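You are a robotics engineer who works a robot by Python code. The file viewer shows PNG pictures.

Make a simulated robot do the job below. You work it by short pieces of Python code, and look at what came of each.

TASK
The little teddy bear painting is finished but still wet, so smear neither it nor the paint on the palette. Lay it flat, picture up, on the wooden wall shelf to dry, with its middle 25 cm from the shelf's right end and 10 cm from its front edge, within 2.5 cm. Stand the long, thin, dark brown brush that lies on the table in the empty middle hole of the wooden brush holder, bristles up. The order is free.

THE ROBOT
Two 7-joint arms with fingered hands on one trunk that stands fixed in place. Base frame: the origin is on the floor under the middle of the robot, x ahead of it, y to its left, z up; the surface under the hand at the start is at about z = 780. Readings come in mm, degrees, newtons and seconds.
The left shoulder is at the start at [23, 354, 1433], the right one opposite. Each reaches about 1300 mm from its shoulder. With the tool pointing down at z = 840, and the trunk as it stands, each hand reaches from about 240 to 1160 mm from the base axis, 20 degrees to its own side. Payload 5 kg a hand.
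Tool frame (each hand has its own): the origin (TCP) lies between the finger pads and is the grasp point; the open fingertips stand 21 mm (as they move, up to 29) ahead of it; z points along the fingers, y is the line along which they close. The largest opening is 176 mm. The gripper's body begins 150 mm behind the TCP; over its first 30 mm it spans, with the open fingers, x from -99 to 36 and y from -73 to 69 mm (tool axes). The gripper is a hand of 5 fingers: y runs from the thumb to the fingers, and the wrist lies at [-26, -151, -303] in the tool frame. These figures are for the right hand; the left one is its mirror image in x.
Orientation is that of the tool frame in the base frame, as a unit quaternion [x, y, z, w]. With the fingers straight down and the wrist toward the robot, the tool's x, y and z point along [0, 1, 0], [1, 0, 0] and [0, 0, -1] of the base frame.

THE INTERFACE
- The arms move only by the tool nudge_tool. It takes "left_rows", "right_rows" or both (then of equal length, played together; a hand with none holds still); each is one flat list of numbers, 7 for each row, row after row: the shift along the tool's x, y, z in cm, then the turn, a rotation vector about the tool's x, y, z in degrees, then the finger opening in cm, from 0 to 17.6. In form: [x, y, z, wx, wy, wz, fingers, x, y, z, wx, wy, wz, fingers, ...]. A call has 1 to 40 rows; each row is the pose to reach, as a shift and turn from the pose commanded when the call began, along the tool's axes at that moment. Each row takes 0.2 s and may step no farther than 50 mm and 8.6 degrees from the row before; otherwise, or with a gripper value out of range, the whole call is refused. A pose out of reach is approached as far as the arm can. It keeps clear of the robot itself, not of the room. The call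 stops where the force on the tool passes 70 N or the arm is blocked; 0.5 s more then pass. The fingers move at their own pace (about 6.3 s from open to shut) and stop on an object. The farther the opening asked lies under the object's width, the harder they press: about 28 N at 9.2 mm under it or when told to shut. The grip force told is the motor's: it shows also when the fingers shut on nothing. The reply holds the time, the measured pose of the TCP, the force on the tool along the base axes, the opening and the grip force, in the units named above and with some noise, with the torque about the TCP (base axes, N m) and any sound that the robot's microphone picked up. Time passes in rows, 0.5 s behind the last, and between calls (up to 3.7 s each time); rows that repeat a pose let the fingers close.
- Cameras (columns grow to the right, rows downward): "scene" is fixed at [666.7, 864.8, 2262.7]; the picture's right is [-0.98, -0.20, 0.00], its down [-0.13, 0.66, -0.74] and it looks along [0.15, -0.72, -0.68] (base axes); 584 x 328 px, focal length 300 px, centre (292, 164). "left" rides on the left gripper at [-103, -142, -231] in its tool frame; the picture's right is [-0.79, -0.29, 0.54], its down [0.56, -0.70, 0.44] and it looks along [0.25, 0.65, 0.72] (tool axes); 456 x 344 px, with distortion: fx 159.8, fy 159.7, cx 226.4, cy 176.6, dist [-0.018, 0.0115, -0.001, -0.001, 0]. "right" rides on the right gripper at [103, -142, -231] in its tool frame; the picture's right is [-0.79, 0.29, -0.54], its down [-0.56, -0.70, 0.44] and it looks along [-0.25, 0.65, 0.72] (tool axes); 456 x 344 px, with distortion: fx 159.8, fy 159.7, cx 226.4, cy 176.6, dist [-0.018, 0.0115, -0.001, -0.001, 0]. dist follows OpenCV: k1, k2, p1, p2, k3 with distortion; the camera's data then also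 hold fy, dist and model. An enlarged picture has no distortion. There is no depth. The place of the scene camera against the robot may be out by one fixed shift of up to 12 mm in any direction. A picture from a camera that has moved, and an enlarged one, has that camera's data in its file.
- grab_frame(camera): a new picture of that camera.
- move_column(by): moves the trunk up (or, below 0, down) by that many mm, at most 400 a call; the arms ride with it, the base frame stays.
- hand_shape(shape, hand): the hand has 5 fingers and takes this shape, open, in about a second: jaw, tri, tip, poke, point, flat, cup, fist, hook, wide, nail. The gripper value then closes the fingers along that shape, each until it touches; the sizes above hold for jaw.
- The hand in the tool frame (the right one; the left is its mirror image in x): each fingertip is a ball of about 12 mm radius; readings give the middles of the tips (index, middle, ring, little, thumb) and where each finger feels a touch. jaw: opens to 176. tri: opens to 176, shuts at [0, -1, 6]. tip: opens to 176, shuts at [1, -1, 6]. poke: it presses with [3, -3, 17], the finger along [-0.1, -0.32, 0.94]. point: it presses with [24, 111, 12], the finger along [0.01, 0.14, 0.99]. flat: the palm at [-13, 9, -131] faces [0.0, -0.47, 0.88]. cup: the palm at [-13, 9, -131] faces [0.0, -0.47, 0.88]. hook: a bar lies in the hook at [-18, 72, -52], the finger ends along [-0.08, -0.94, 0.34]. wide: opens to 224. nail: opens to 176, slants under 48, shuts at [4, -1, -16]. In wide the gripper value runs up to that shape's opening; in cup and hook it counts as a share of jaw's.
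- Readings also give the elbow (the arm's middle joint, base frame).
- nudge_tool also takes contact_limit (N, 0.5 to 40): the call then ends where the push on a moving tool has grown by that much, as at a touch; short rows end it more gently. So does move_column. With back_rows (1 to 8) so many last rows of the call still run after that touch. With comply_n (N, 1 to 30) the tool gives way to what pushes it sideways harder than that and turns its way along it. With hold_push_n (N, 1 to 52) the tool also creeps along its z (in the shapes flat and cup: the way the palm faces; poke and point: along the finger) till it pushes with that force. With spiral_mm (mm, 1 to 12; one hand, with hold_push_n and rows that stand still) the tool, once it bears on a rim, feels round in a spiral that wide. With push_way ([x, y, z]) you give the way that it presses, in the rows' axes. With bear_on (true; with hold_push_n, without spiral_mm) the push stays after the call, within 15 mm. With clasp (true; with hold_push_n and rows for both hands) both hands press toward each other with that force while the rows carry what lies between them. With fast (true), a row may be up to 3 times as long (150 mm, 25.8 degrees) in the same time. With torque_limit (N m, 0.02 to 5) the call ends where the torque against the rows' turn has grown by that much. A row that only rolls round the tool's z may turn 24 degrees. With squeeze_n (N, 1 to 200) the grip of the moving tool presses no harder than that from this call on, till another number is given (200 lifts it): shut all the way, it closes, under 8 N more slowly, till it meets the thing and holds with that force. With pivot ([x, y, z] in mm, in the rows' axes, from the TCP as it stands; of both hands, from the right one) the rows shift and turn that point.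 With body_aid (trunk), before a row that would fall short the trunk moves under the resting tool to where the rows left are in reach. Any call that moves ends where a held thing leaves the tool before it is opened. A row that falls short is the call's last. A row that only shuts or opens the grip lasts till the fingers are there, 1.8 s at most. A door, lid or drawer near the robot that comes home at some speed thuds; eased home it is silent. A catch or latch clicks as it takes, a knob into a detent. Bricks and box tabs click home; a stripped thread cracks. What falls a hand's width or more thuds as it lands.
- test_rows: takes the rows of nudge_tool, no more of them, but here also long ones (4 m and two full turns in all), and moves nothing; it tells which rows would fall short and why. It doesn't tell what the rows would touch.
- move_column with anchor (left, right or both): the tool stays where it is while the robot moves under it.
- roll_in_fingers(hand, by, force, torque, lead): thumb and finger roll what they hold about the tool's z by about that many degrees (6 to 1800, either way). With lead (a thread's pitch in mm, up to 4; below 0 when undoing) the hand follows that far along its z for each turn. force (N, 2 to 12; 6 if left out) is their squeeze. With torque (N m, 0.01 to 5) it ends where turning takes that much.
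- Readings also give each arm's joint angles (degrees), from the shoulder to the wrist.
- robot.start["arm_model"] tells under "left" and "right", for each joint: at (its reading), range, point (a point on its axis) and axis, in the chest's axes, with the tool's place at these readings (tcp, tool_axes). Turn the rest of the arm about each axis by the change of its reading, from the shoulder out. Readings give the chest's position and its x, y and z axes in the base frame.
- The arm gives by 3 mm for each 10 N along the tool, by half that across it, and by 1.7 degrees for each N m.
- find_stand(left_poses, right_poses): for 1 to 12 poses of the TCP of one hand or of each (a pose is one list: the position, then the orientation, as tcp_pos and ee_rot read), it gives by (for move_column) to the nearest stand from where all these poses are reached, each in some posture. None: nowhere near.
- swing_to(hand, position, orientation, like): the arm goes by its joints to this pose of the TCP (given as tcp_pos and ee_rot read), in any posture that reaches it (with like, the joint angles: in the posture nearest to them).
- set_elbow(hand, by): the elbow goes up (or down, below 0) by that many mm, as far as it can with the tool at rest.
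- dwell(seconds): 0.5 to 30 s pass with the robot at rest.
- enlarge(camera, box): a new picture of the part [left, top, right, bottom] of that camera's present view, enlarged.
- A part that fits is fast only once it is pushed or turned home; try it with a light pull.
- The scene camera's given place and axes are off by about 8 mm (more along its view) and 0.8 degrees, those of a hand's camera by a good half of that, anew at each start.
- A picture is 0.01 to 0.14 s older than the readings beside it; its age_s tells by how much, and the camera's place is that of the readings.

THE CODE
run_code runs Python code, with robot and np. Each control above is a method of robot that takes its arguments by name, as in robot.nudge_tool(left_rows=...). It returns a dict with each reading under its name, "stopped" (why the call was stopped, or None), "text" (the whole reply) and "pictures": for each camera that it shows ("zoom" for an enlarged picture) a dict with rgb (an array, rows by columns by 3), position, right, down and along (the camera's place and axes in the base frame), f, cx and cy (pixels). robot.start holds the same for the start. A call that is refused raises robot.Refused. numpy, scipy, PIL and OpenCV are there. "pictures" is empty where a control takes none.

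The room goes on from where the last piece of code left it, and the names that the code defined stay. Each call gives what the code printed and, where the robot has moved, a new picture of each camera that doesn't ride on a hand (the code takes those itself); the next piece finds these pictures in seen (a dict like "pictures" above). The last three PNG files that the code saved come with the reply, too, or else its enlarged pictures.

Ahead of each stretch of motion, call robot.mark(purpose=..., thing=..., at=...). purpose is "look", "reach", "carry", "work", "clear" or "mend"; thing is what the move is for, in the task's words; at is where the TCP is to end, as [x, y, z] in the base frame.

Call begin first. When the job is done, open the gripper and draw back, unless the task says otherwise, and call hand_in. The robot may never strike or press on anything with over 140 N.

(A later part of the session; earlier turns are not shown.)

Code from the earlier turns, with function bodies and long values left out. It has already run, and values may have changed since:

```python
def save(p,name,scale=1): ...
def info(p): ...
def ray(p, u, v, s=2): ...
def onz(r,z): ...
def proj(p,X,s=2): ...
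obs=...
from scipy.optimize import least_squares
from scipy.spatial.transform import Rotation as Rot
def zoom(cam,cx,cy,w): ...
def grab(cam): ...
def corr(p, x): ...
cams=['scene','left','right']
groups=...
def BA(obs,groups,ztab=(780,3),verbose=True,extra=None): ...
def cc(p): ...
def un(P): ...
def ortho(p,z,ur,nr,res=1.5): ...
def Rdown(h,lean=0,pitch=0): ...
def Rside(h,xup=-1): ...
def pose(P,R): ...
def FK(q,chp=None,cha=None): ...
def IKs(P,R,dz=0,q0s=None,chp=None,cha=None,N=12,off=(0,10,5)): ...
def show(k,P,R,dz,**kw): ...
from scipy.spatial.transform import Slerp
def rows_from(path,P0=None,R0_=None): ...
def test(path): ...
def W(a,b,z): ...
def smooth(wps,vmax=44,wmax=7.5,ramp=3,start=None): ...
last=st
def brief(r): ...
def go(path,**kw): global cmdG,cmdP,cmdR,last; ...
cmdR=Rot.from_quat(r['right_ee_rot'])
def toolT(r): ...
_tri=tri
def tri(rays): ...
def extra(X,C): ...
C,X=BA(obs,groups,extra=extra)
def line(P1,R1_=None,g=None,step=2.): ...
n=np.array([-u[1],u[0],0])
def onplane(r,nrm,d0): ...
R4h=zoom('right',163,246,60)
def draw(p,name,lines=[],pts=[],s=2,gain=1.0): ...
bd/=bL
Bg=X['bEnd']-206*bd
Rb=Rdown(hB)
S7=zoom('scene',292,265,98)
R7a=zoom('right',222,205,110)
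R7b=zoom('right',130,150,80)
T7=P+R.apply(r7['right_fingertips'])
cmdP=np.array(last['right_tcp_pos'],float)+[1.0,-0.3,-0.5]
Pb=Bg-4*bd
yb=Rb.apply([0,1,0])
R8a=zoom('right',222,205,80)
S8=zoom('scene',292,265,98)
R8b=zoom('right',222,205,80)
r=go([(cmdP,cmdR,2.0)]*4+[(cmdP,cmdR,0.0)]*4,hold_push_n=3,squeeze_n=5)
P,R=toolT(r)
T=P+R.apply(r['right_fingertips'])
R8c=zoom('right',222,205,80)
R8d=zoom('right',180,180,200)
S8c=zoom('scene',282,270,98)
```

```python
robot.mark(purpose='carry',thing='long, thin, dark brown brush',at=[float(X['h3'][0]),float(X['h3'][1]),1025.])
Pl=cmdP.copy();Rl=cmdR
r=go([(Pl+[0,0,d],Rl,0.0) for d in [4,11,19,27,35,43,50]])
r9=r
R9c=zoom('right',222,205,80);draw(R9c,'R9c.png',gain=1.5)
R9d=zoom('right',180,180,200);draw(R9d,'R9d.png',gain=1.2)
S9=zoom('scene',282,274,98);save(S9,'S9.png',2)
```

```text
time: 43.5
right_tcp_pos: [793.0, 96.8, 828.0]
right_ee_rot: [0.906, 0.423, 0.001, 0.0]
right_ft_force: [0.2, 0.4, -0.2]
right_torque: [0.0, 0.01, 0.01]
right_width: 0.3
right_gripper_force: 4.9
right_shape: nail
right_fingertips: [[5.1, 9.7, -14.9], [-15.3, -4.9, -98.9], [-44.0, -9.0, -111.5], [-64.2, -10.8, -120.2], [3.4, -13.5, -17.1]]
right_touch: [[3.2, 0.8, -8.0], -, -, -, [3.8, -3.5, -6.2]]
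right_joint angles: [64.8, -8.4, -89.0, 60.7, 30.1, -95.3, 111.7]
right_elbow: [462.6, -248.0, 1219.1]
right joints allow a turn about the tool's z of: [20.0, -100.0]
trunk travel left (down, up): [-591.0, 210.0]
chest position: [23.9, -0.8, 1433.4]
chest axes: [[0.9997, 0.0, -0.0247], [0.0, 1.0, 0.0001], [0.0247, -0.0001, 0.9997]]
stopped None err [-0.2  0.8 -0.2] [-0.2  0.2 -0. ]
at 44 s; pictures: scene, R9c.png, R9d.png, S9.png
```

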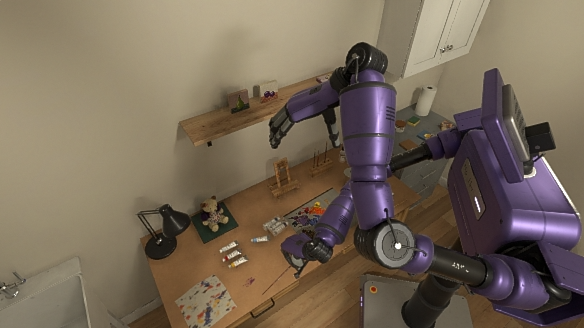

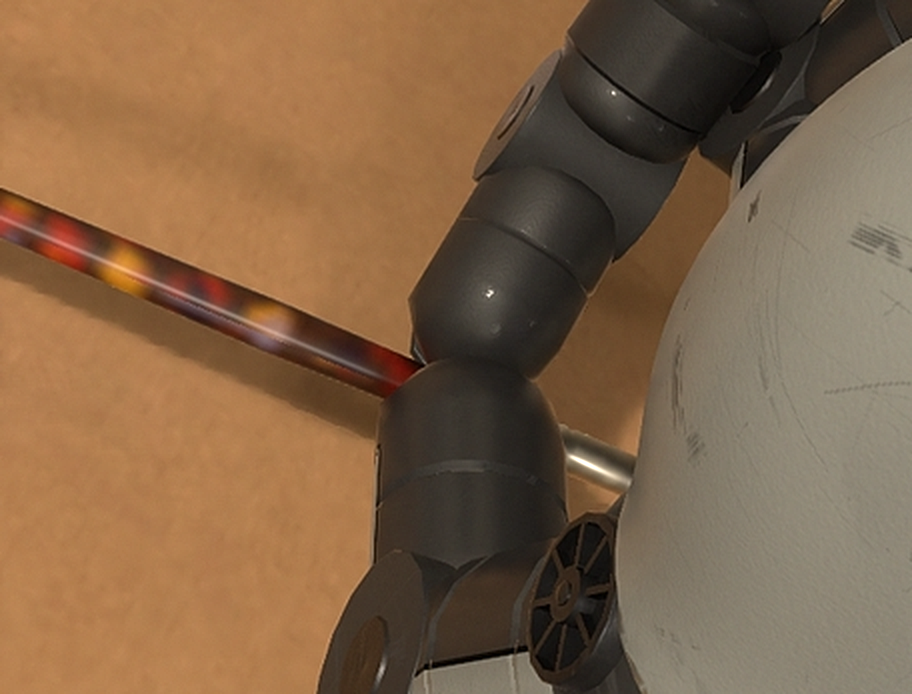

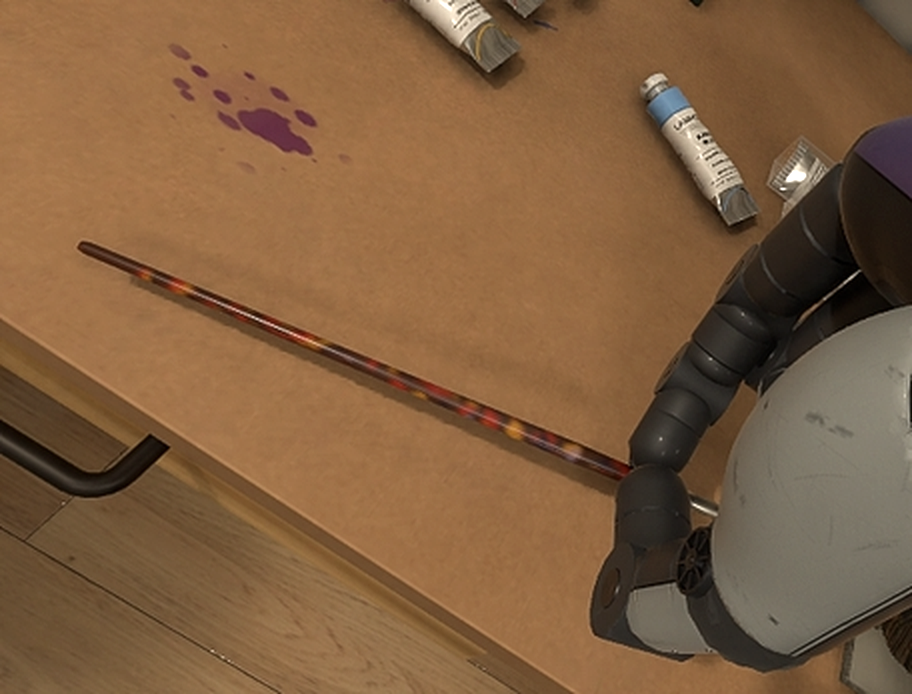

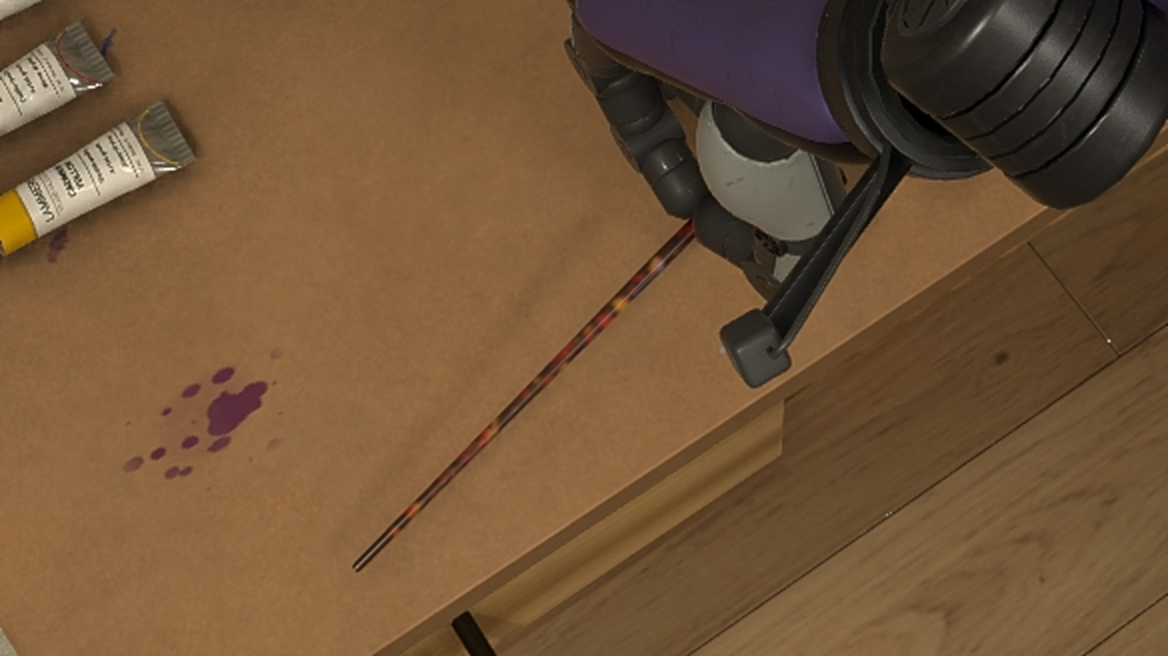

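```python
for k,px in dict(h1=(560.5,150),h2=(512,238),h3=(460.5,330.5),h4=(406.5,429),h5=(350,532),t1=(743,39),t2=(656,160),t4=(595,364),hFL=(525,64),hBR=(384,636)).items(): obs[k].append((R4h,*px))
obs['spot']+=[(R7b,656,162),(R9d,305.5,118),(R8d,328.5,37)]
obs['fi7']=[(R7a,503,271),(S7,549,267)];obs['ft7']=[(R7a,447,464),(S7,618,337)]
def BA2(obs,groups,extra,verbose=True):
    names=list(obs)
    X0=np.array([X[k] if k in X else tri([ray(cc(a[0]),*a[1:]) for a in obs[k]])[0] for k in names])
    key=lambda p:(p['cam'],)+tuple(np.round(p['position'],1))
    keys=sorted({key(a[0]) for k in names for a in obs[k] if a[0]['cam']!='scene'});nk=len(keys)
    def res(v):
        C={c:v[6*i:6*i+6] for i,c in enumerate(cams)}
        D=dict(zip(keys,v[18:18+6*nk].reshape(-1,6)))
        Xx=dict(zip(names,v[18+6*nk:].reshape(-1,3)))
        out=[];cache={}
        for k in names:
            for a in obs[k]:
                p=a[0]
                if id(p) not in cache: cache[id(p)]=corr(p,C[p['cam']]+D.get(key(p),0))
                q=cache[id(p)];dist=np.linalg.norm(Xx[k]-q['position'])
                out+=list((proj(q,Xx[k])-a[1:3])/np.hypot(0.9,0.2/dist*p['f']*2))
        out+=list(C['scene']/[8,8,10,.5,.5,.5])+list(C['left']/[3,3,4,.3,.3,.3])+list(C['right']/[3,3,4,.3,.3,.3])
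        for d in D.values(): out+=list(d/[.6,.6,.6,.12,.12,.12])
        for g,ks in groups.items():
            z=np.array([Xx[k][2] for k in ks]);out+=list((z-z.mean())/0.4)
            if g=='table': out.append((z.mean()-780.2)/0.7)
        return np.r_[out,extra(Xx,C)]
    s=least_squares(res,np.r_[C['scene'],C['left'],C['right'],np.zeros(6*nk),X0.ravel()],x_scale='jac',max_nfev=12)
    Cn={c:s.x[6*i:6*i+6] for i,c in enumerate(cams)};Xn=dict(zip(names,s.x[18+6*nk:].reshape(-1,3)))
    print('cost',s.cost,len(s.fun))
    for c in cams: print(c,np.round(Cn[c],2).tolist())
    for k,d in zip(keys,s.x[18:18+6*nk].reshape(-1,6)): print(k,np.round(d,2).tolist())
    return Cn,Xn
def extra2(X,C): return np.r_[extra(X,C),(X['fi7']-T7[0])/1.,(X['ft7']-T7[4])/1.]
C,X=BA2(obs,groups,extra2)
for k in ['h1','h2','h3','h4','t1','t2','t4','spot','shFL']: print(k,X[k],un(X[k]))
E,e=_tri([ray(cc(R9d),79,246),ray(cc(S9),355,570)]);P,R=toolT(r9);print(E,e,R.inv().apply(E-P))
L9=grab('left');c=proj(cc(L9),E,1);L9a=zoom('left',c[0]+10,c[1],70);draw(L9a,'L9a.png',[],[E]);print(proj(cc(L9a),E))
```

```text
cost 61.985416766283784 308
scene [16.65, -4.7, -5.33, -0.62, 0.43, 0.3]
left [0.67, -2.4, 0.23, -0.06, -0.04, -0.32]
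right [4.31, -1.54, 2.83, -0.18, 0.25, 0.08]
('left', np.float64(612.9), np.float64(-47.4), np.float64(1856.3)) [0.03, -0.1, 0.01, -0.01, -0.01, -0.05]
('right', np.float64(465.9), np.float64(-536.6), np.float64(1786.7)) [-0.1, 0.12, 0.09, 0.01, 0.06, -0.02]
('right', np.float64(488.6), np.float64(-688.0), np.float64(1726.7)) [0.07, -0.15, -0.09, 0.03, 0.02, 0.1]
('right', np.float64(685.0), np.float64(53.4), np.float64(1120.3)) [0.02, -0.5, -0.38, 0.07, -0.12, -0.08]
('right', np.float64(749.3), np.float64(267.0), np.float64(1060.9)) [0.09, 0.14, 0.08, -0.04, 0.03, -0.01]
('right', np.float64(749.8), np.float64(271.7), np.float64(1073.8)) [0.08, 0.19, 0.3, -0.06, 0.05, 0.04]
('right', np.float64(750.6), np.float64(267.1), np.float64(1010.3)) [0.01, 0.14, 0.06, -0.03, 0.01, -0.01]
h1 [ 781.1 -619.3  850.4] [-114.8  990.2  850.4]
h2 [ 758.7 -641.7  850. ] [-83.1 990.2 850. ]
h3 [ 736.1 -664.3  850.1] [-51.1 990.3 850.1]
h4 [ 713.4 -687.1  850.1] [-19.  990.3 850.1]
t1 [ 781.4 -619.4 1028.3] [-115.   990.5 1028.3]
t2 [ 758.8 -642.2  998.1] [-82.8 990.6 998.1]
t4 [ 714.9 -689.5 1037.7] [ -18.3  993.  1037.7]
spot [993.2 186.8 780.9] [-834.6  569.9  780.9]
shFL [1269.6  -69.5 1430.8] [-849.   946.6 1430.8]
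[910.  267.2 801. ] [0.3 0.3] [205.7 -19.7  27.3]
[326.2 345.4]
at 44 s; pictures: L9a.png
```

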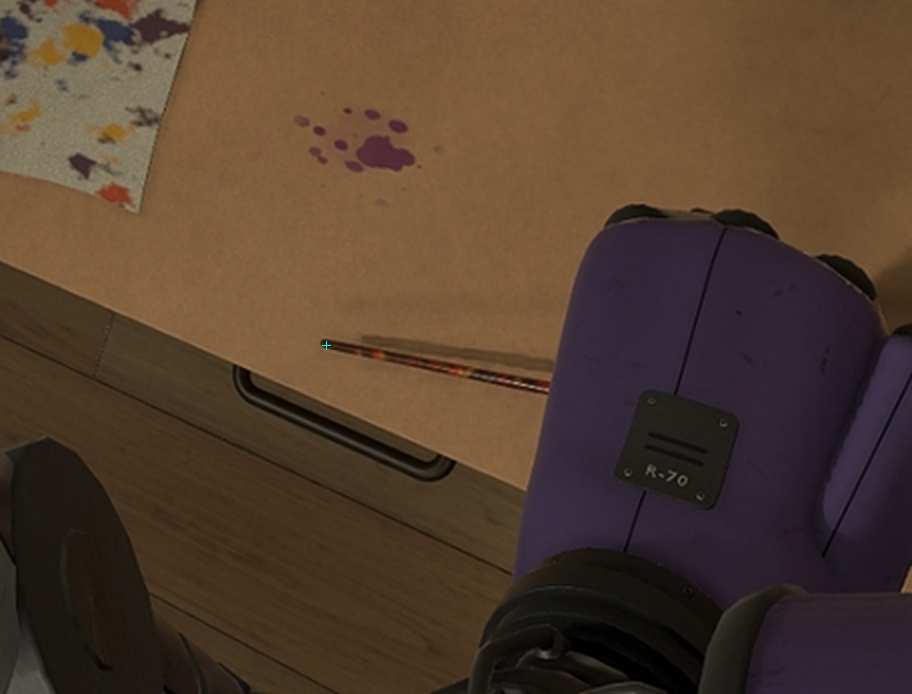

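```python
R9e=zoom('right',180,180,200);draw(R9e,'R9e.png',[],[E],gain=1.2)
Et=np.array([206.3,-19.7,27.0]);Gt=np.array([4.,-2,-5.])
def Rbrush(h,tilt,Et=Et):
    # tool orientation with the brush pointing down, its end leading by tilt toward heading h
    a=(Et-Gt)/np.linalg.norm(Et-Gt);z=np.array([0,0,1.])-a*a[2];z/=np.linalg.norm(z)
    Bt=Rot.from_matrix(np.array([a,np.cross(z,a),z]).T)
    return Rside(h)*Rot.from_rotvec([0,np.radians(tilt),0])*Bt.inv()
for t in (0,25,-25):
    Rr=Rbrush(-60,t);print(t,'brush dir',un(Rr.apply(Et-Gt)),'z',un(Rr.apply([0,0,100])),'g in tool',Rr.inv().apply([0,0,-100]))
```

```text
0 brush dir [  -0.    -0.  -205.6] z [ 25.5  95.4 -15.6] g in tool [98.4 -8.6 15.6]
25 brush dir [ -22.5  -83.9 -186.3] z [ 21.4  80.1 -55.9] g in tool [82.6 -7.2 55.9]
-25 brush dir [  22.5   83.9 -186.3] z [24.8 92.8 27.6] g in tool [ 95.7  -8.4 -27.6]
at 44 s; pictures: R9e.png
```

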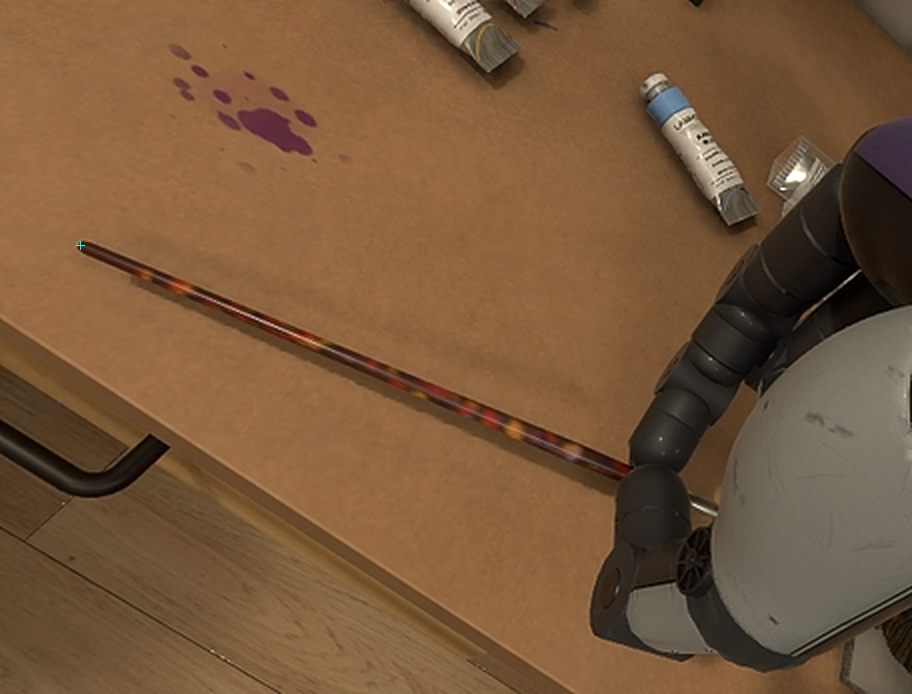

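```python
P9,R9=toolT(r9)
R9f=zoom('right',245,195,150);S9f=zoom('scene',296,258,60)
idx=np.array([[5,10.5,-15],[8,38,-37],[13,62,-72],[20,40,-135]]);thb=np.array([[3.5,-14,-17],[2,-50,-33],[5,-78,-75]])
ls=[(P9+R9.apply(a[i]),P9+R9.apply(a[i+1])) for a in (idx,thb) for i in range(len(a)-1)]
pts=list(P9+R9.apply(np.r_[idx,thb]))
draw(R9f,'R9f.png',ls,pts,gain=1.8);draw(S9f,'S9f.png',ls,pts,gain=1.8)
```

```text
at 44 s; pictures: R9f.png, S9f.png
```

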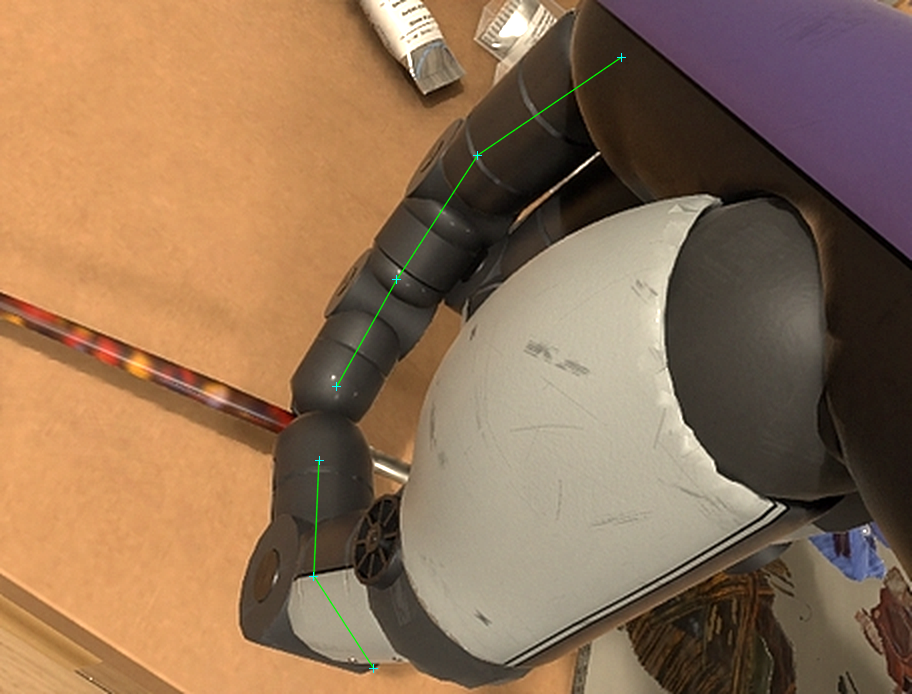

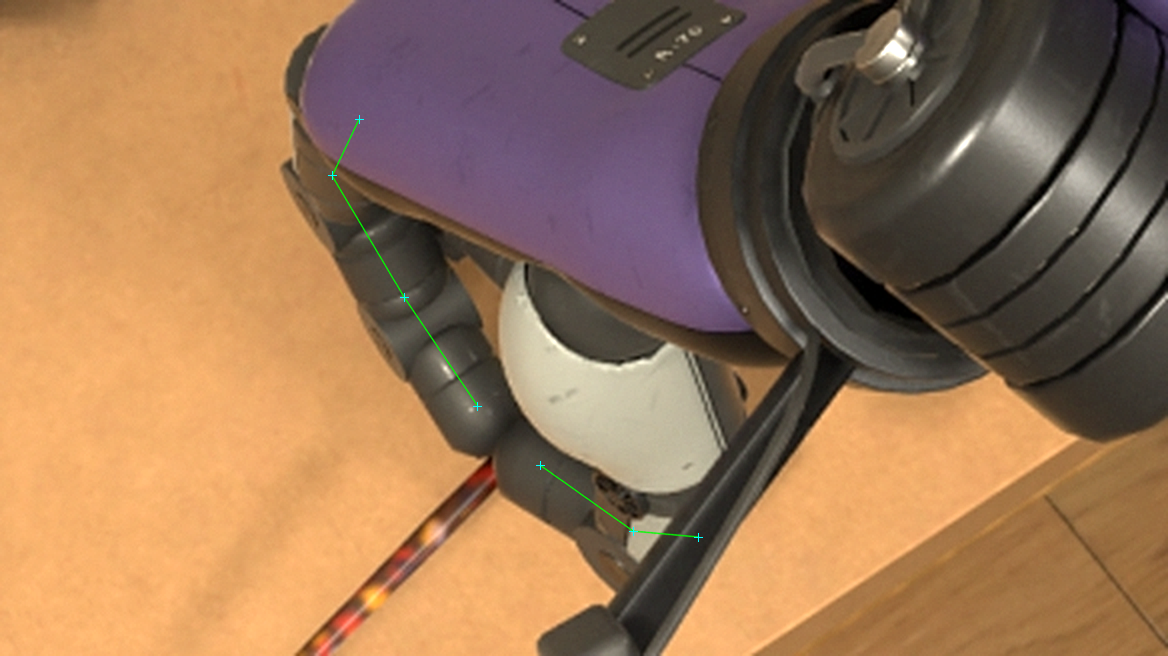

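```python
for nm,a,b in [('DIP side',(346,284),(385,342)),('PIP side',(434,158),(306,205)),('thumb IP side',(266,574),(607,566))]:
    Q,e=_tri([ray(cc(R9f),*a),ray(cc(S9f),*b)]);print(nm,R9.inv().apply(Q-P9),e)
    globals()[nm.replace(' ','_')]=R9.inv().apply(Q-P9)
idx=np.array([[5,10.5,-15],DIP_side-[13,0,0],PIP_side-[14,0,0]]);thb=np.array([[3.5,-14,-17],thumb_IP_side-[15,0,0],[5,-72,-75]])
def samp(a,rs): 
    return np.concatenate([np.linspace(np.r_[a[i],rs[i]],np.r_[a[i+1],rs[i+1]],12) for i in range(len(a)-1)])
def clear(P,R,open_=0):
    out={}
    A=samp(idx,[12.3,14,15]);B=samp(thb,[13.4,17,17]);A[:,1]+=open_/2;B[:,1]-=open_/2
    S=np.r_[A,B];Wp=P+R.apply(S[:,:3])
    for t,h in [('t1','h1'),('t2','h2'),('t4','h4')]:
        L=np.linspace(X[h],X[t],80);out[t]=round(float((np.linalg.norm(Wp[:,None]-L[None],axis=2).min(1)-S[:,3]-3.8).min()),1)
    return out
hole=X['h3'].copy()
for h in [-45,-52,-58,-64,-70]:
    Rr=Rbrush(h,0)
    print(h,[(d,clear(hole-[0,0,d]-Rr.apply(Et),Rr,12)) for d in (25,40,60)],'cam',un(hole-[0,0,60]-Rr.apply(Et)+Rr.apply([103,-142,-231])))
```

```text
DIP side [ 16.2  36.8 -23.8] [0.6 0.6]
PIP side [ 18.8  66.  -58.2] [0. 0.]
thumb IP side [ 11.6 -52.4 -28.2] [1. 1.]
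-45 [(25, {'t1': 10.4, 't2': 22.1, 't4': -0.1}), (40, {'t1': 8.6, 't2': 8.7, 't4': -0.3}), (60, {'t1': 8.6, 't2': -3.0, 't4': -0.6})] cam [ 79.8 749.8 921.4]
-52 [(25, {'t1': 5.5, 't2': 21.1, 't4': 3.7}), (40, {'t1': 3.1, 't2': 7.1, 't4': 3.5}), (60, {'t1': 3.0, 't2': -6.7, 't4': 3.2})] cam [ 49.5 735.7 921.4]
-58 [(25, {'t1': 1.3, 't2': 20.4, 't4': 6.9}), (40, {'t1': -2.2, 't2': 6.0, 't4': 6.7}), (60, {'t1': -2.2, 't2': -9.9, 't4': 6.3})] cam [ 22.3 726.5 921.4]
-64 [(25, {'t1': -2.6, 't2': 20.0, 't4': 9.8}), (40, {'t1': -7.8, 't2': 5.2, 't4': 9.5}), (60, {'t1': -7.9, 't2': -12.9, 't4': 9.3})] cam [ -5.6 720.3 921.4]
-70 [(25, {'t1': -5.3, 't2': 19.8, 't4': 12.6}), (40, {'t1': -13.8, 't2': 5.0, 't4': 12.4}), (60, {'t1': -13.9, 't2': -14.7, 't4': 12.1})] cam [-34.1 717.  921.4]
at 44 s; pictures: none, as the robot has not moved
```

```python
for h in [-45,-48,-52,-56]:
    Rr=Rbrush(h,-5)
    print(h,[(d,clear(hole+2*n-[0,0,d]-Rr.apply(Et),Rr,12)) for d in (40,50,60)],'cam',un(hole-[0,0,60]-Rr.apply(Et)+Rr.apply([103,-142,-231])))
Rf=Rbrush(-48,-4)
sl=Slerp([0,1],Rot.concatenate([cmdR,Rf]))
R1_=sl(0.86);P1=W(-62,925,875)-R1_.apply(Et)
pathC=smooth([(W(-605,520,920),sl(0.08),0),(W(-330,760,1030),sl(0.45),0),(P1,R1_,0)],vmax=32,wmax=5,ramp=4)
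fin=[(hole+[0,0,8]-Rf.apply(Et),Rf,0),(hole-[0,0,55]-Rf.apply(Et),Rf,0)]
print(len(pathC),test(pathC+fin))
q=np.array(last['right_joint angles'])
for P,R,g in pathC[::2]+pathC[-1:]+fin:
    e,m,q,el=IKs(P,R,q0s=[q])[0];print(un(P),'end',un(P+R.apply(Et)),'cam',un(P+R.apply([103,-142,-231])),'%.1f %.1f'%(e,m),q)
```

```text
-45 [(40, {'t1': 21.8, 't2': 18.2, 't4': 15.4}), (50, {'t1': 21.7, 't2': 13.9, 't4': 15.3}), (60, {'t1': 21.7, 't2': 12.6, 't4': 15.1})] cam [ 79.8 739.3 899.9]
-48 [(40, {'t1': 18.8, 't2': 16.9, 't4': 17.1}), (50, {'t1': 18.8, 't2': 12.4, 't4': 16.9}), (60, {'t1': 18.7, 't2': 11.0, 't4': 16.8})] cam [ 66.5 732.8 899.9]
-52 [(40, {'t1': 14.8, 't2': 15.1, 't4': 19.3}), (50, {'t1': 14.8, 't2': 10.3, 't4': 19.1}), (60, {'t1': 14.8, 't2': 8.7, 't4': 19.0})] cam [ 48.2 725.2 899.9]
-56 [(40, {'t1': 10.8, 't2': 13.4, 't4': 21.4}), (50, {'t1': 10.8, 't2': 8.3, 't4': 21.2}), (60, {'t1': 10.7, 't2': 6.5, 't4': 21.1})] cam [ 29.5 718.9 899.9]
30 every row is in reach
right fingertips at the last pose, as now bent (base frame): [[728.0, -639.0, 999.0], [660.0, -589.0, 1026.0], [649.0, -585.0, 1056.0], [641.0, -583.0, 1076.0], [709.0, -653.0, 1000.0]]
[-628.   494.1  835.1] end [-831.3  455.2  806.6] cam [-718.7  342.3 1065. ] 0.0 13.0 [ 69.4 -10.  -95.9  57.8  38.7 -92.1 113.5]
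[-622.   501.4  869.1] end [-823.5  458.1  834.3] cam [-714.4  340.5 1092.1] 0.0 13.7 [  74.7   -9.3 -100.5   61.1   44.8  -93.   114.2]
[-603.6  521.5  922. ] end [-799.9  469.3  872.9] cam [-698.2  341.4 1128.8] 0.0 15.0 [  83.    -8.  -107.2   67.    52.7  -94.1  113.7]
[-565.5  559.3  955.8] end [-753.1  497.5  887.6] cam [-660.   355.6 1139.4] 0.0 17.8 [  90.3   -5.2 -114.2   74.8   57.4  -93.8  112.5]
[-521.7  600.   977.4] end [-700.2  531.7  892.9] cam [-613.2  377.8 1139.8] 0.0 21.4 [  95.4   -1.6 -119.2   82.8   58.4  -93.5  111.4]
[-475.7  641.   993.5] end [-644.5  568.3  893.9] cam [-562.2  403.1 1135.1] 0.0 21.1 [  98.7    2.6 -122.6   90.2   56.5  -93.9  109.8]
[-428.4  681.5 1006.5] end [-586.5  606.1  892.5] cam [-507.9  429.9 1127. ] 0.0 19.9 [ 100.6    7.5 -125.    97.1   52.4  -95.1  107.3]
[-380.1  721.3 1018.2] end [-526.   644.6  889.7] cam [-450.   457.4 1116.4] 0.0 18.0 [ 101.5   13.  -127.   103.6   46.6  -97.   103.8]
[-330.6  759.6 1029.9] end [-462.3  683.7  886.4] cam [-387.9  484.9 1103.5] 0.0 15.7 [ 101.7   19.1 -128.6  109.8   39.1  -99.3   98.8]
[-279.9  796.1 1041.8] end [-395.1  723.5  883.3] cam [-320.7  512.9 1088.9] 0.0 13.2 [ 100.6   26.5 -129.4  115.6   29.2 -101.8   91.5]
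[-228.1  831.5 1052.7] end [-325.7  764.7  880.4] cam [-249.6  542.9 1073.4] 0.0 11.2 [  96.5   36.6 -127.   120.7   15.8 -103.8   79.8]
[-175.2  865.5 1062.5] end [-254.3  807.2  878. ] cam [-174.6  575.5 1057.3] 0.0 13.3 [  81.3   51.  -111.9  124.9   -3.5 -101.7   58.9]
[-121.3  898.4 1070.8] end [-181.4  851.3  876.3] cam [ -96.2  610.9 1041.1] 0.0 16.2 [  71.8   61.6 -104.3  127.8  -15.3  -93.7   48. ]
[ -69.5  928.2 1077.1] end [-111.6  894.1  875.3] cam [ -19.4  647.2 1026. ] 0.0 15.0 [  65.    70.9 -100.   129.   -24.3  -84.    43. ]
[ -38.7  945.3 1080. ] end [-70.3 919.8 875. ] cam [  26.8  669.8 1017.3] 0.0 15.1 [ 57.2  76.2 -93.5 128.9 -29.7 -77.5  41. ]
[ -32.5  948.7 1080.5] end [-62. 925. 875.] cam [  36.2  674.4 1015.6] 0.0 15.2 [ 51.7  77.2 -88.  128.8 -30.9 -75.7  40. ]
[ -53.3  981.4 1066.9] end [-51.1 990.3 858.1] cam [ 66.6 734.7 972.3] 0.0 22.9 [ 48.1  77.  -87.6 121.1 -43.1 -65.4  36.7]
[ -53.3  981.4 1003.9] end [-51.1 990.3 795.1] cam [ 66.6 734.7 909.3] 0.0 28.9 [ 41.3  72.9 -85.4 115.1 -48.5 -66.1  40.5]
at 44 s; pictures: scene
```

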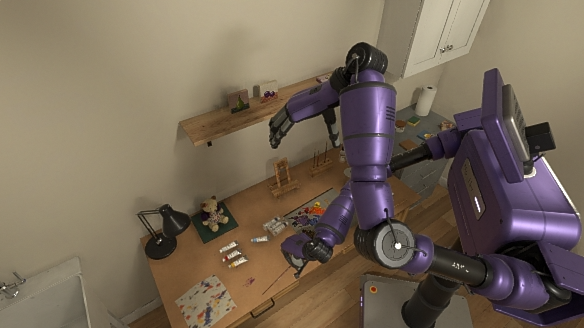

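```python
pathC=smooth([(W(-605,520,925),sl(0.08),0),(W(-330,755,1042),sl(0.45),0),(P1,R1_,0)],vmax=32,wmax=5,ramp=4)
r=go(pathC);r10=r
R10=grab('right');save(R10,'R10.png',2)
R10d=zoom('right',180,180,200);draw(R10d,'R10d.png',gain=1.6)
S10=zoom('scene',324,155,110);draw(S10,'S10.png',gain=1.5)
```

```text
time: 50.2
right_tcp_pos: [691.7, -646.8, 1079.4]
right_ee_rot: [0.443, 0.661, -0.222, 0.564]
right_ft_force: [-0.1, -1.3, -0.4]
right_torque: [0.08, 0.01, 0.1]
right_width: 0.3
right_gripper_force: 4.5
right_shape: nail
right_fingertips: [[5.1, 9.7, -14.9], [-15.3, -4.9, -98.9], [-44.0, -9.0, -111.5], [-64.2, -10.8, -120.2], [3.4, -13.5, -17.1]]
right_touch: [[3.5, 1.2, -7.7], -, -, -, [4.1, -4.4, -5.5]]
right_joint angles: [82.0, 76.1, -121.4, 130.1, -29.9, -80.3, 46.7]
right_elbow: [167.0, -830.6, 1387.9]
right joints allow a turn about the tool's z of: [220.0, -190.0]
trunk travel left (down, up): [-591.0, 210.0]
chest position: [23.5, -0.2, 1432.9]
chest axes: [[0.9997, 0.0001, -0.0247], [-0.0001, 1.0, 0.0], [0.0247, 0.0, 0.9997]]
stopped None err [-1.8  1.3 -1.1] [-0.  0.  0.]
at 50 s; pictures: scene, R10.png, R10d.png, S10.png
```

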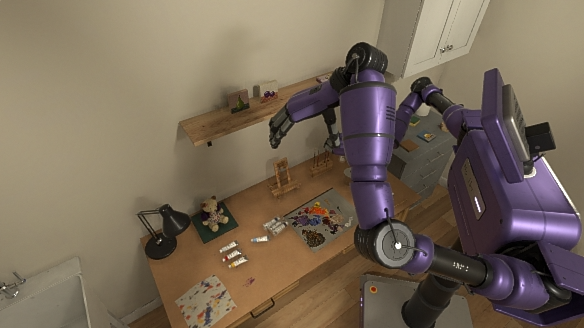

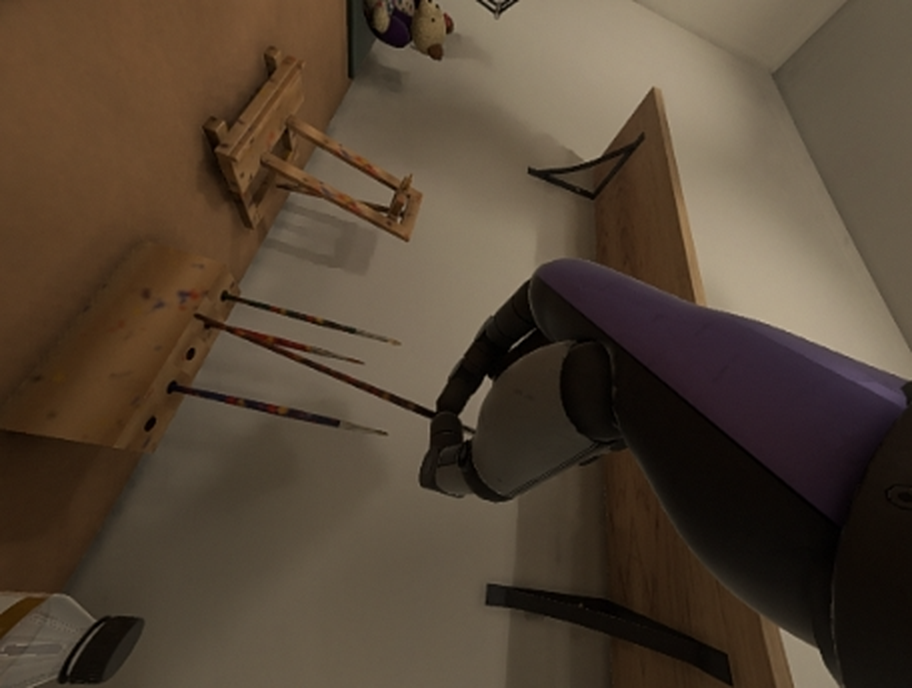

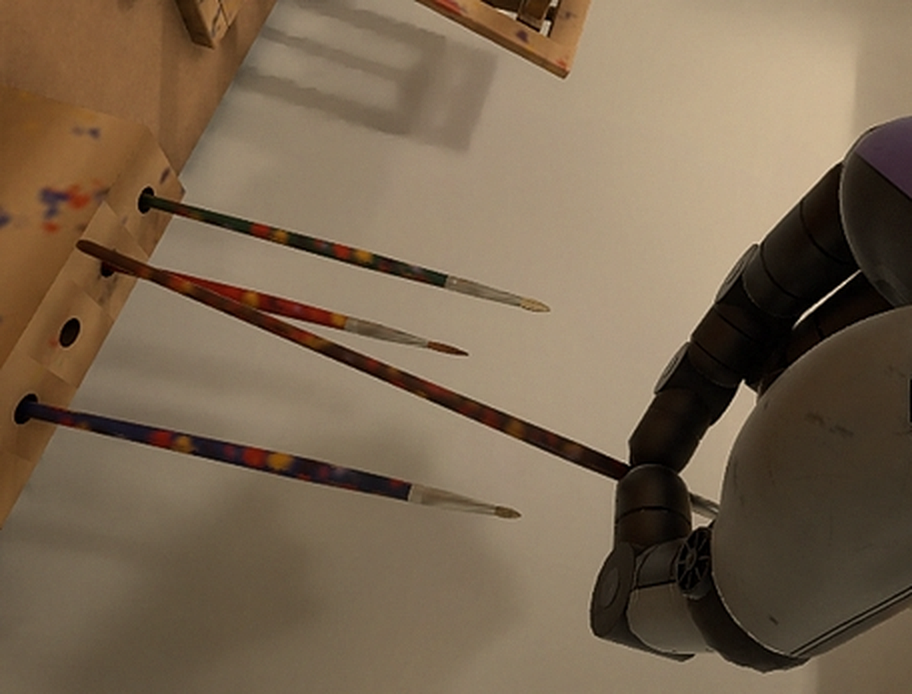

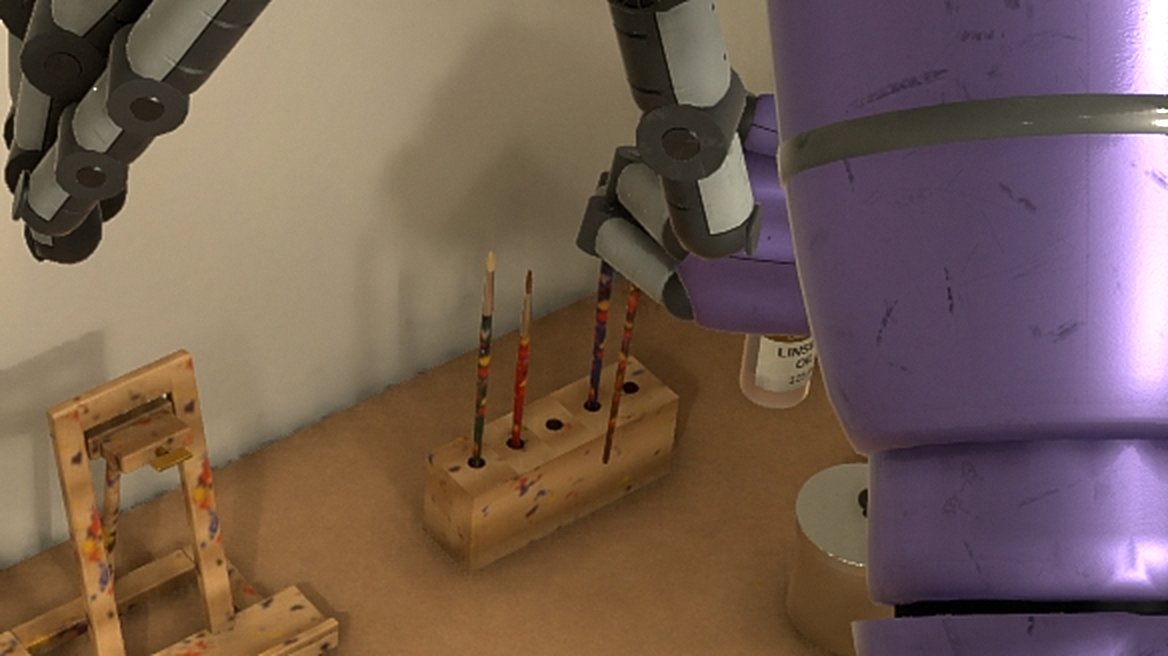

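```python
R10e=zoom('right',100,168,60);draw(R10e,'R10e.png',gain=2.2)
S10e=zoom('scene',322,166,40);draw(S10e,'S10e.png',gain=1.8)
P,R=toolT(r10);Ew=P+R.apply(Et)
print(proj(cc(R10e),Ew),proj(cc(S10e),Ew),proj(cc(R10e),hole),proj(cc(S10e),hole))
```

```text
[396.  174.8] [711.9 381.1] [386.3 468.1] [559.3 272.7]
at 50 s; pictures: R10e.png, S10e.png
```

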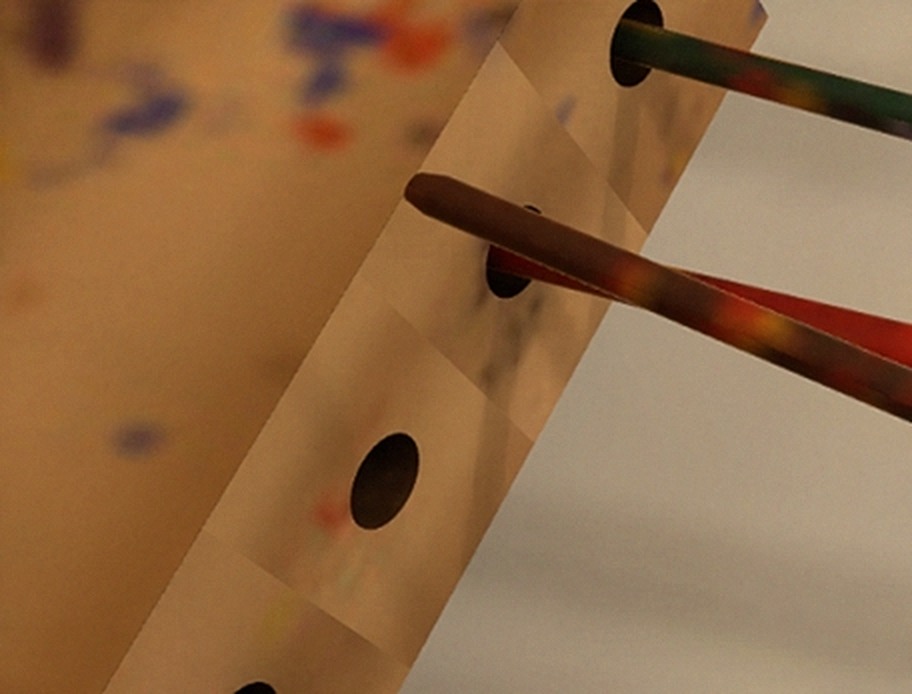

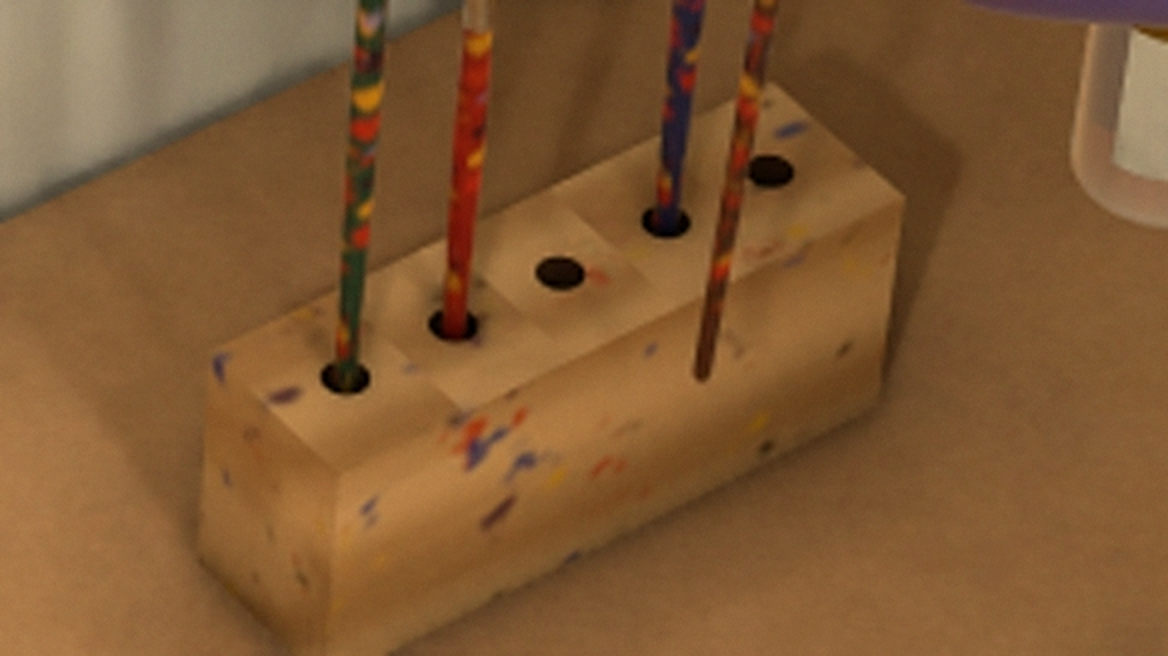

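```python
Em,e1=_tri([ray(cc(R10e),406,189),ray(cc(S10e),702,381)]);Hm,e2=_tri([ray(cc(R10e),385,481),ray(cc(S10e),560.5,273)])
print(un(Em),e1,un(Hm),e2)
P,R=toolT(r10);Et2=R.inv().apply(Em-P);print(Et2)
bias=np.array(r10['right_tcp_pos'])-cmdP
Rf=Rbrush(-48,-4,Et2)
axis=Rf.apply(Et2-Gt);axis/=np.linalg.norm(axis);print(un(axis*100))
entry=Hm-1.0*n
P2=entry-9*axis-Rf.apply(Et2)-bias*0.7
r=go(smooth([(P2,Rf,0)],vmax=14,wmax=3,ramp=3));r11=r
R11e=zoom('right',100,160,40);draw(R11e,'R11e.png',gain=2.2)
S11e=zoom('scene',322,166,40);draw(S11e,'S11e.png',gain=1.8)
R11d=zoom('right',170,180,200);draw(R11d,'R11d.png',gain=1.6)
```

```text
[-62.1 925.7 872.8] [0.7 0.7] [-50.1 991.  849.7] [0.6 0.6]
[206.8 -18.9  30. ]
[  0.4   7.  -99.8]
time: 52.8
right_tcp_pos: [730.4, -658.2, 1066.2]
right_ee_rot: [0.332, 0.664, -0.246, 0.624]
right_ft_force: [0.9, 0.1, 0.2]
right_torque: [-0.03, -0.02, -0.04]
right_width: 0.3
right_gripper_force: 5.6
right_shape: nail
right_fingertips: [[5.1, 9.7, -14.9], [-15.3, -4.9, -98.9], [-44.0, -9.0, -111.5], [-64.2, -10.8, -120.2], [3.4, -13.5, -17.1]]
right_touch: [[2.8, 0.8, -7.8], -, -, -, [3.5, -4.1, -6.5]]
right_joint angles: [78.2, 76.5, -120.7, 122.8, -41.3, -70.5, 42.5]
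right_elbow: [160.2, -832.3, 1381.3]
right joints allow a turn about the tool's z of: [210.0, -180.0]
trunk travel left (down, up): [-591.0, 210.0]
chest position: [23.4, -1.3, 1432.4]
chest axes: [[0.9997, 0.0001, -0.0246], [-0.0001, 1.0, 0.0001], [0.0246, -0.0001, 0.9997]]
stopped None err [-0.9 -0.7 -2.9] [0.1 0.  0.3]
at 53 s; pictures: scene, R11e.png, S11e.png, R11d.png
```

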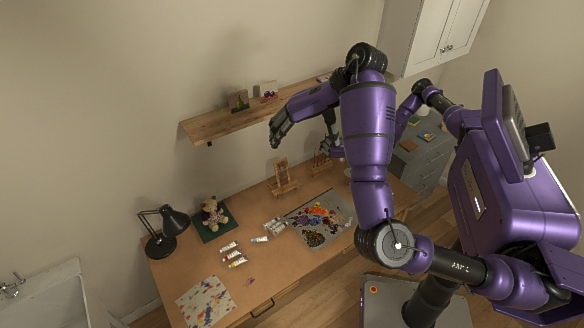

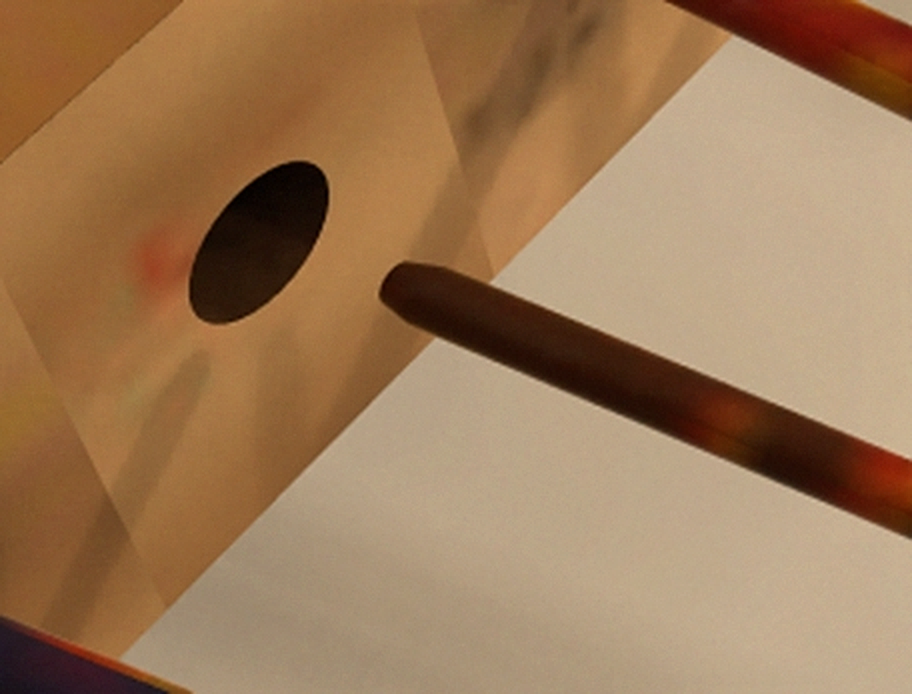

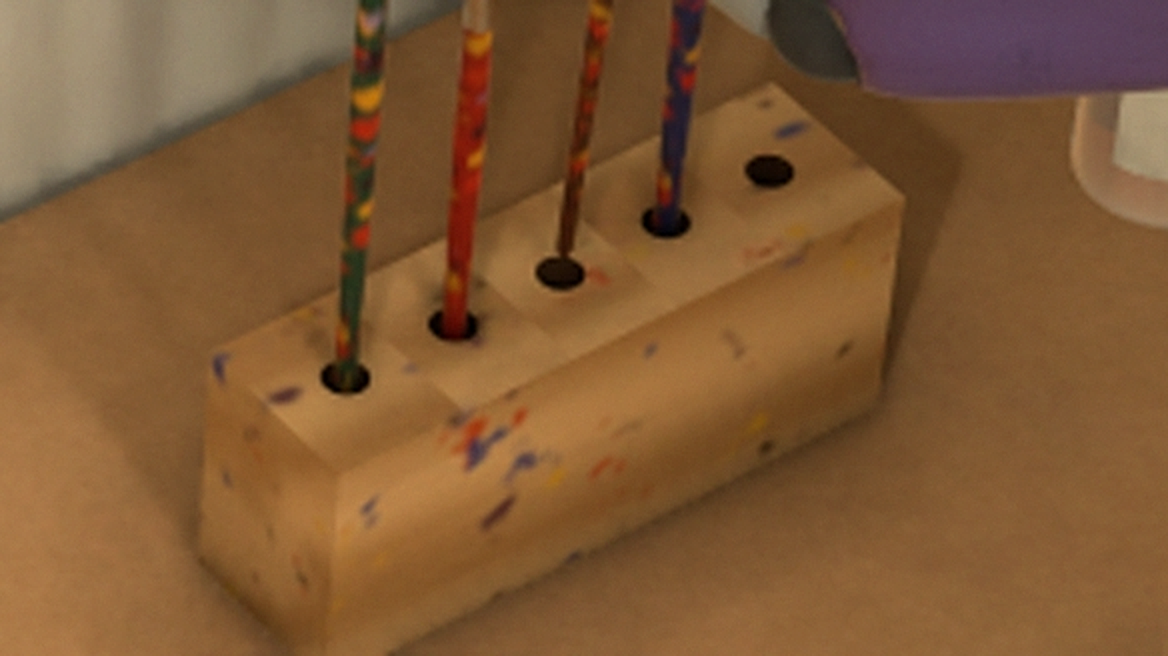

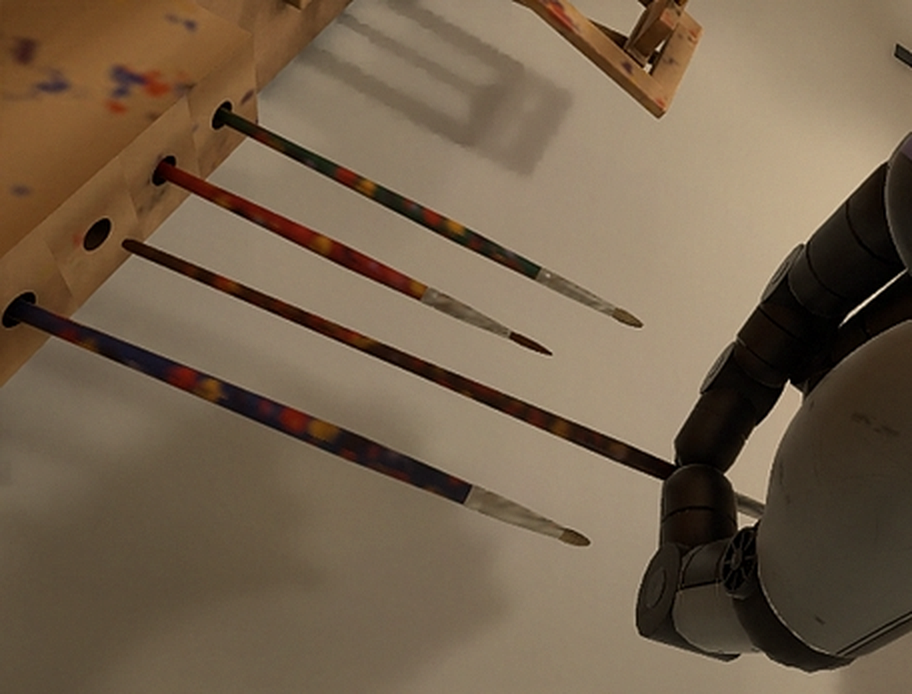

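```python
Em,e1=_tri([ray(cc(R11e),386,283),ray(cc(S11e),564,256)]);Hm2,e2=_tri([ray(cc(R11e),259.5,242.5),ray(cc(S11e),560.5,273)])
d=un(Em-Hm2);print(d,e1,e2)
assert abs(d[0])<2.5 and abs(d[1]+1.5)<2.5
Ec=cmdP+cmdR.apply(Et2)   # commanded place of the end
Hc=Ec-(Em-Hm2)            # the hole in commanded terms
def ins(depth):
    lean=4+0.8*np.clip(depth/45,0,1);Rr=Rbrush(-48,-lean,Et2);a=Rr.apply(Et2-Gt);a/=np.linalg.norm(a)
    rim=Hc-(1.0+1.0*np.clip(depth/45,0,1))*n
    return (rim+a*depth-Rr.apply(Et2),Rr,0.0)
path=[ins(x) for x in [-4,0,4,8.5,13,17.5,22,26.5,31,35,39,42,45,47.5,50,52,54,56,58,60]]
print(clear(*path[-1][:2],12),un(path[-1][0]+path[-1][1].apply([103,-142,-231])))
r=go(path,contact_limit=2.0);r12=r
P,R=toolT(r);print('end',un(P+R.apply(Et2)-Hm2))
R12d=zoom('right',170,180,200);draw(R12d,'R12d.png',gain=1.6)
S12=zoom('scene',324,155,80);draw(S12,'S12.png',gain=1.6)
R12=grab('right');draw(R12,'R12.png',gain=1.4)
```

```text
[-0.6 -1.4  7.4] [0.9 0.9] [0.6 0.6]
{'t1': 16.4, 't2': 7.8, 't4': 12.9} [ 68.5 736.8 907.8]
time: 57.2
right_tcp_pos: [730.6, -659.4, 1001.1]
right_ee_rot: [0.327, 0.661, -0.251, 0.627]
right_ft_force: [1.1, 0.1, -0.3]
right_torque: [-0.07, -0.04, -0.03]
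right_width: 0.3
right_gripper_force: 5.2
right_shape: nail
right_fingertips: [[5.1, 9.7, -14.9], [-15.3, -4.9, -98.9], [-44.0, -9.0, -111.5], [-64.2, -10.8, -120.2], [3.4, -13.5, -17.1]]
right_touch: [[3.2, 1.7, -7.4], -, -, -, [4.4, -4.1, -5.5]]
right_joint angles: [72.2, 71.1, -122.0, 115.9, -45.8, -74.4, 47.8]
right_elbow: [199.1, -816.0, 1355.5]
right joints allow a turn about the tool's z of: [180.0, -190.0]
trunk travel left (down, up): [-591.0, 210.0]
chest position: [23.9, -0.2, 1433.3]
chest axes: [[0.9997, 0.0001, -0.0245], [-0.0001, 1.0, 0.0001], [0.0245, -0.0001, 0.9997]]
stopped None err [-1.2 -0.3 -0.7] [ 0.1  0.1 -0.2]
end [  2.5   3.3 -57.9]
at 57 s; pictures: scene, R12d.png, S12.png, R12.png
```

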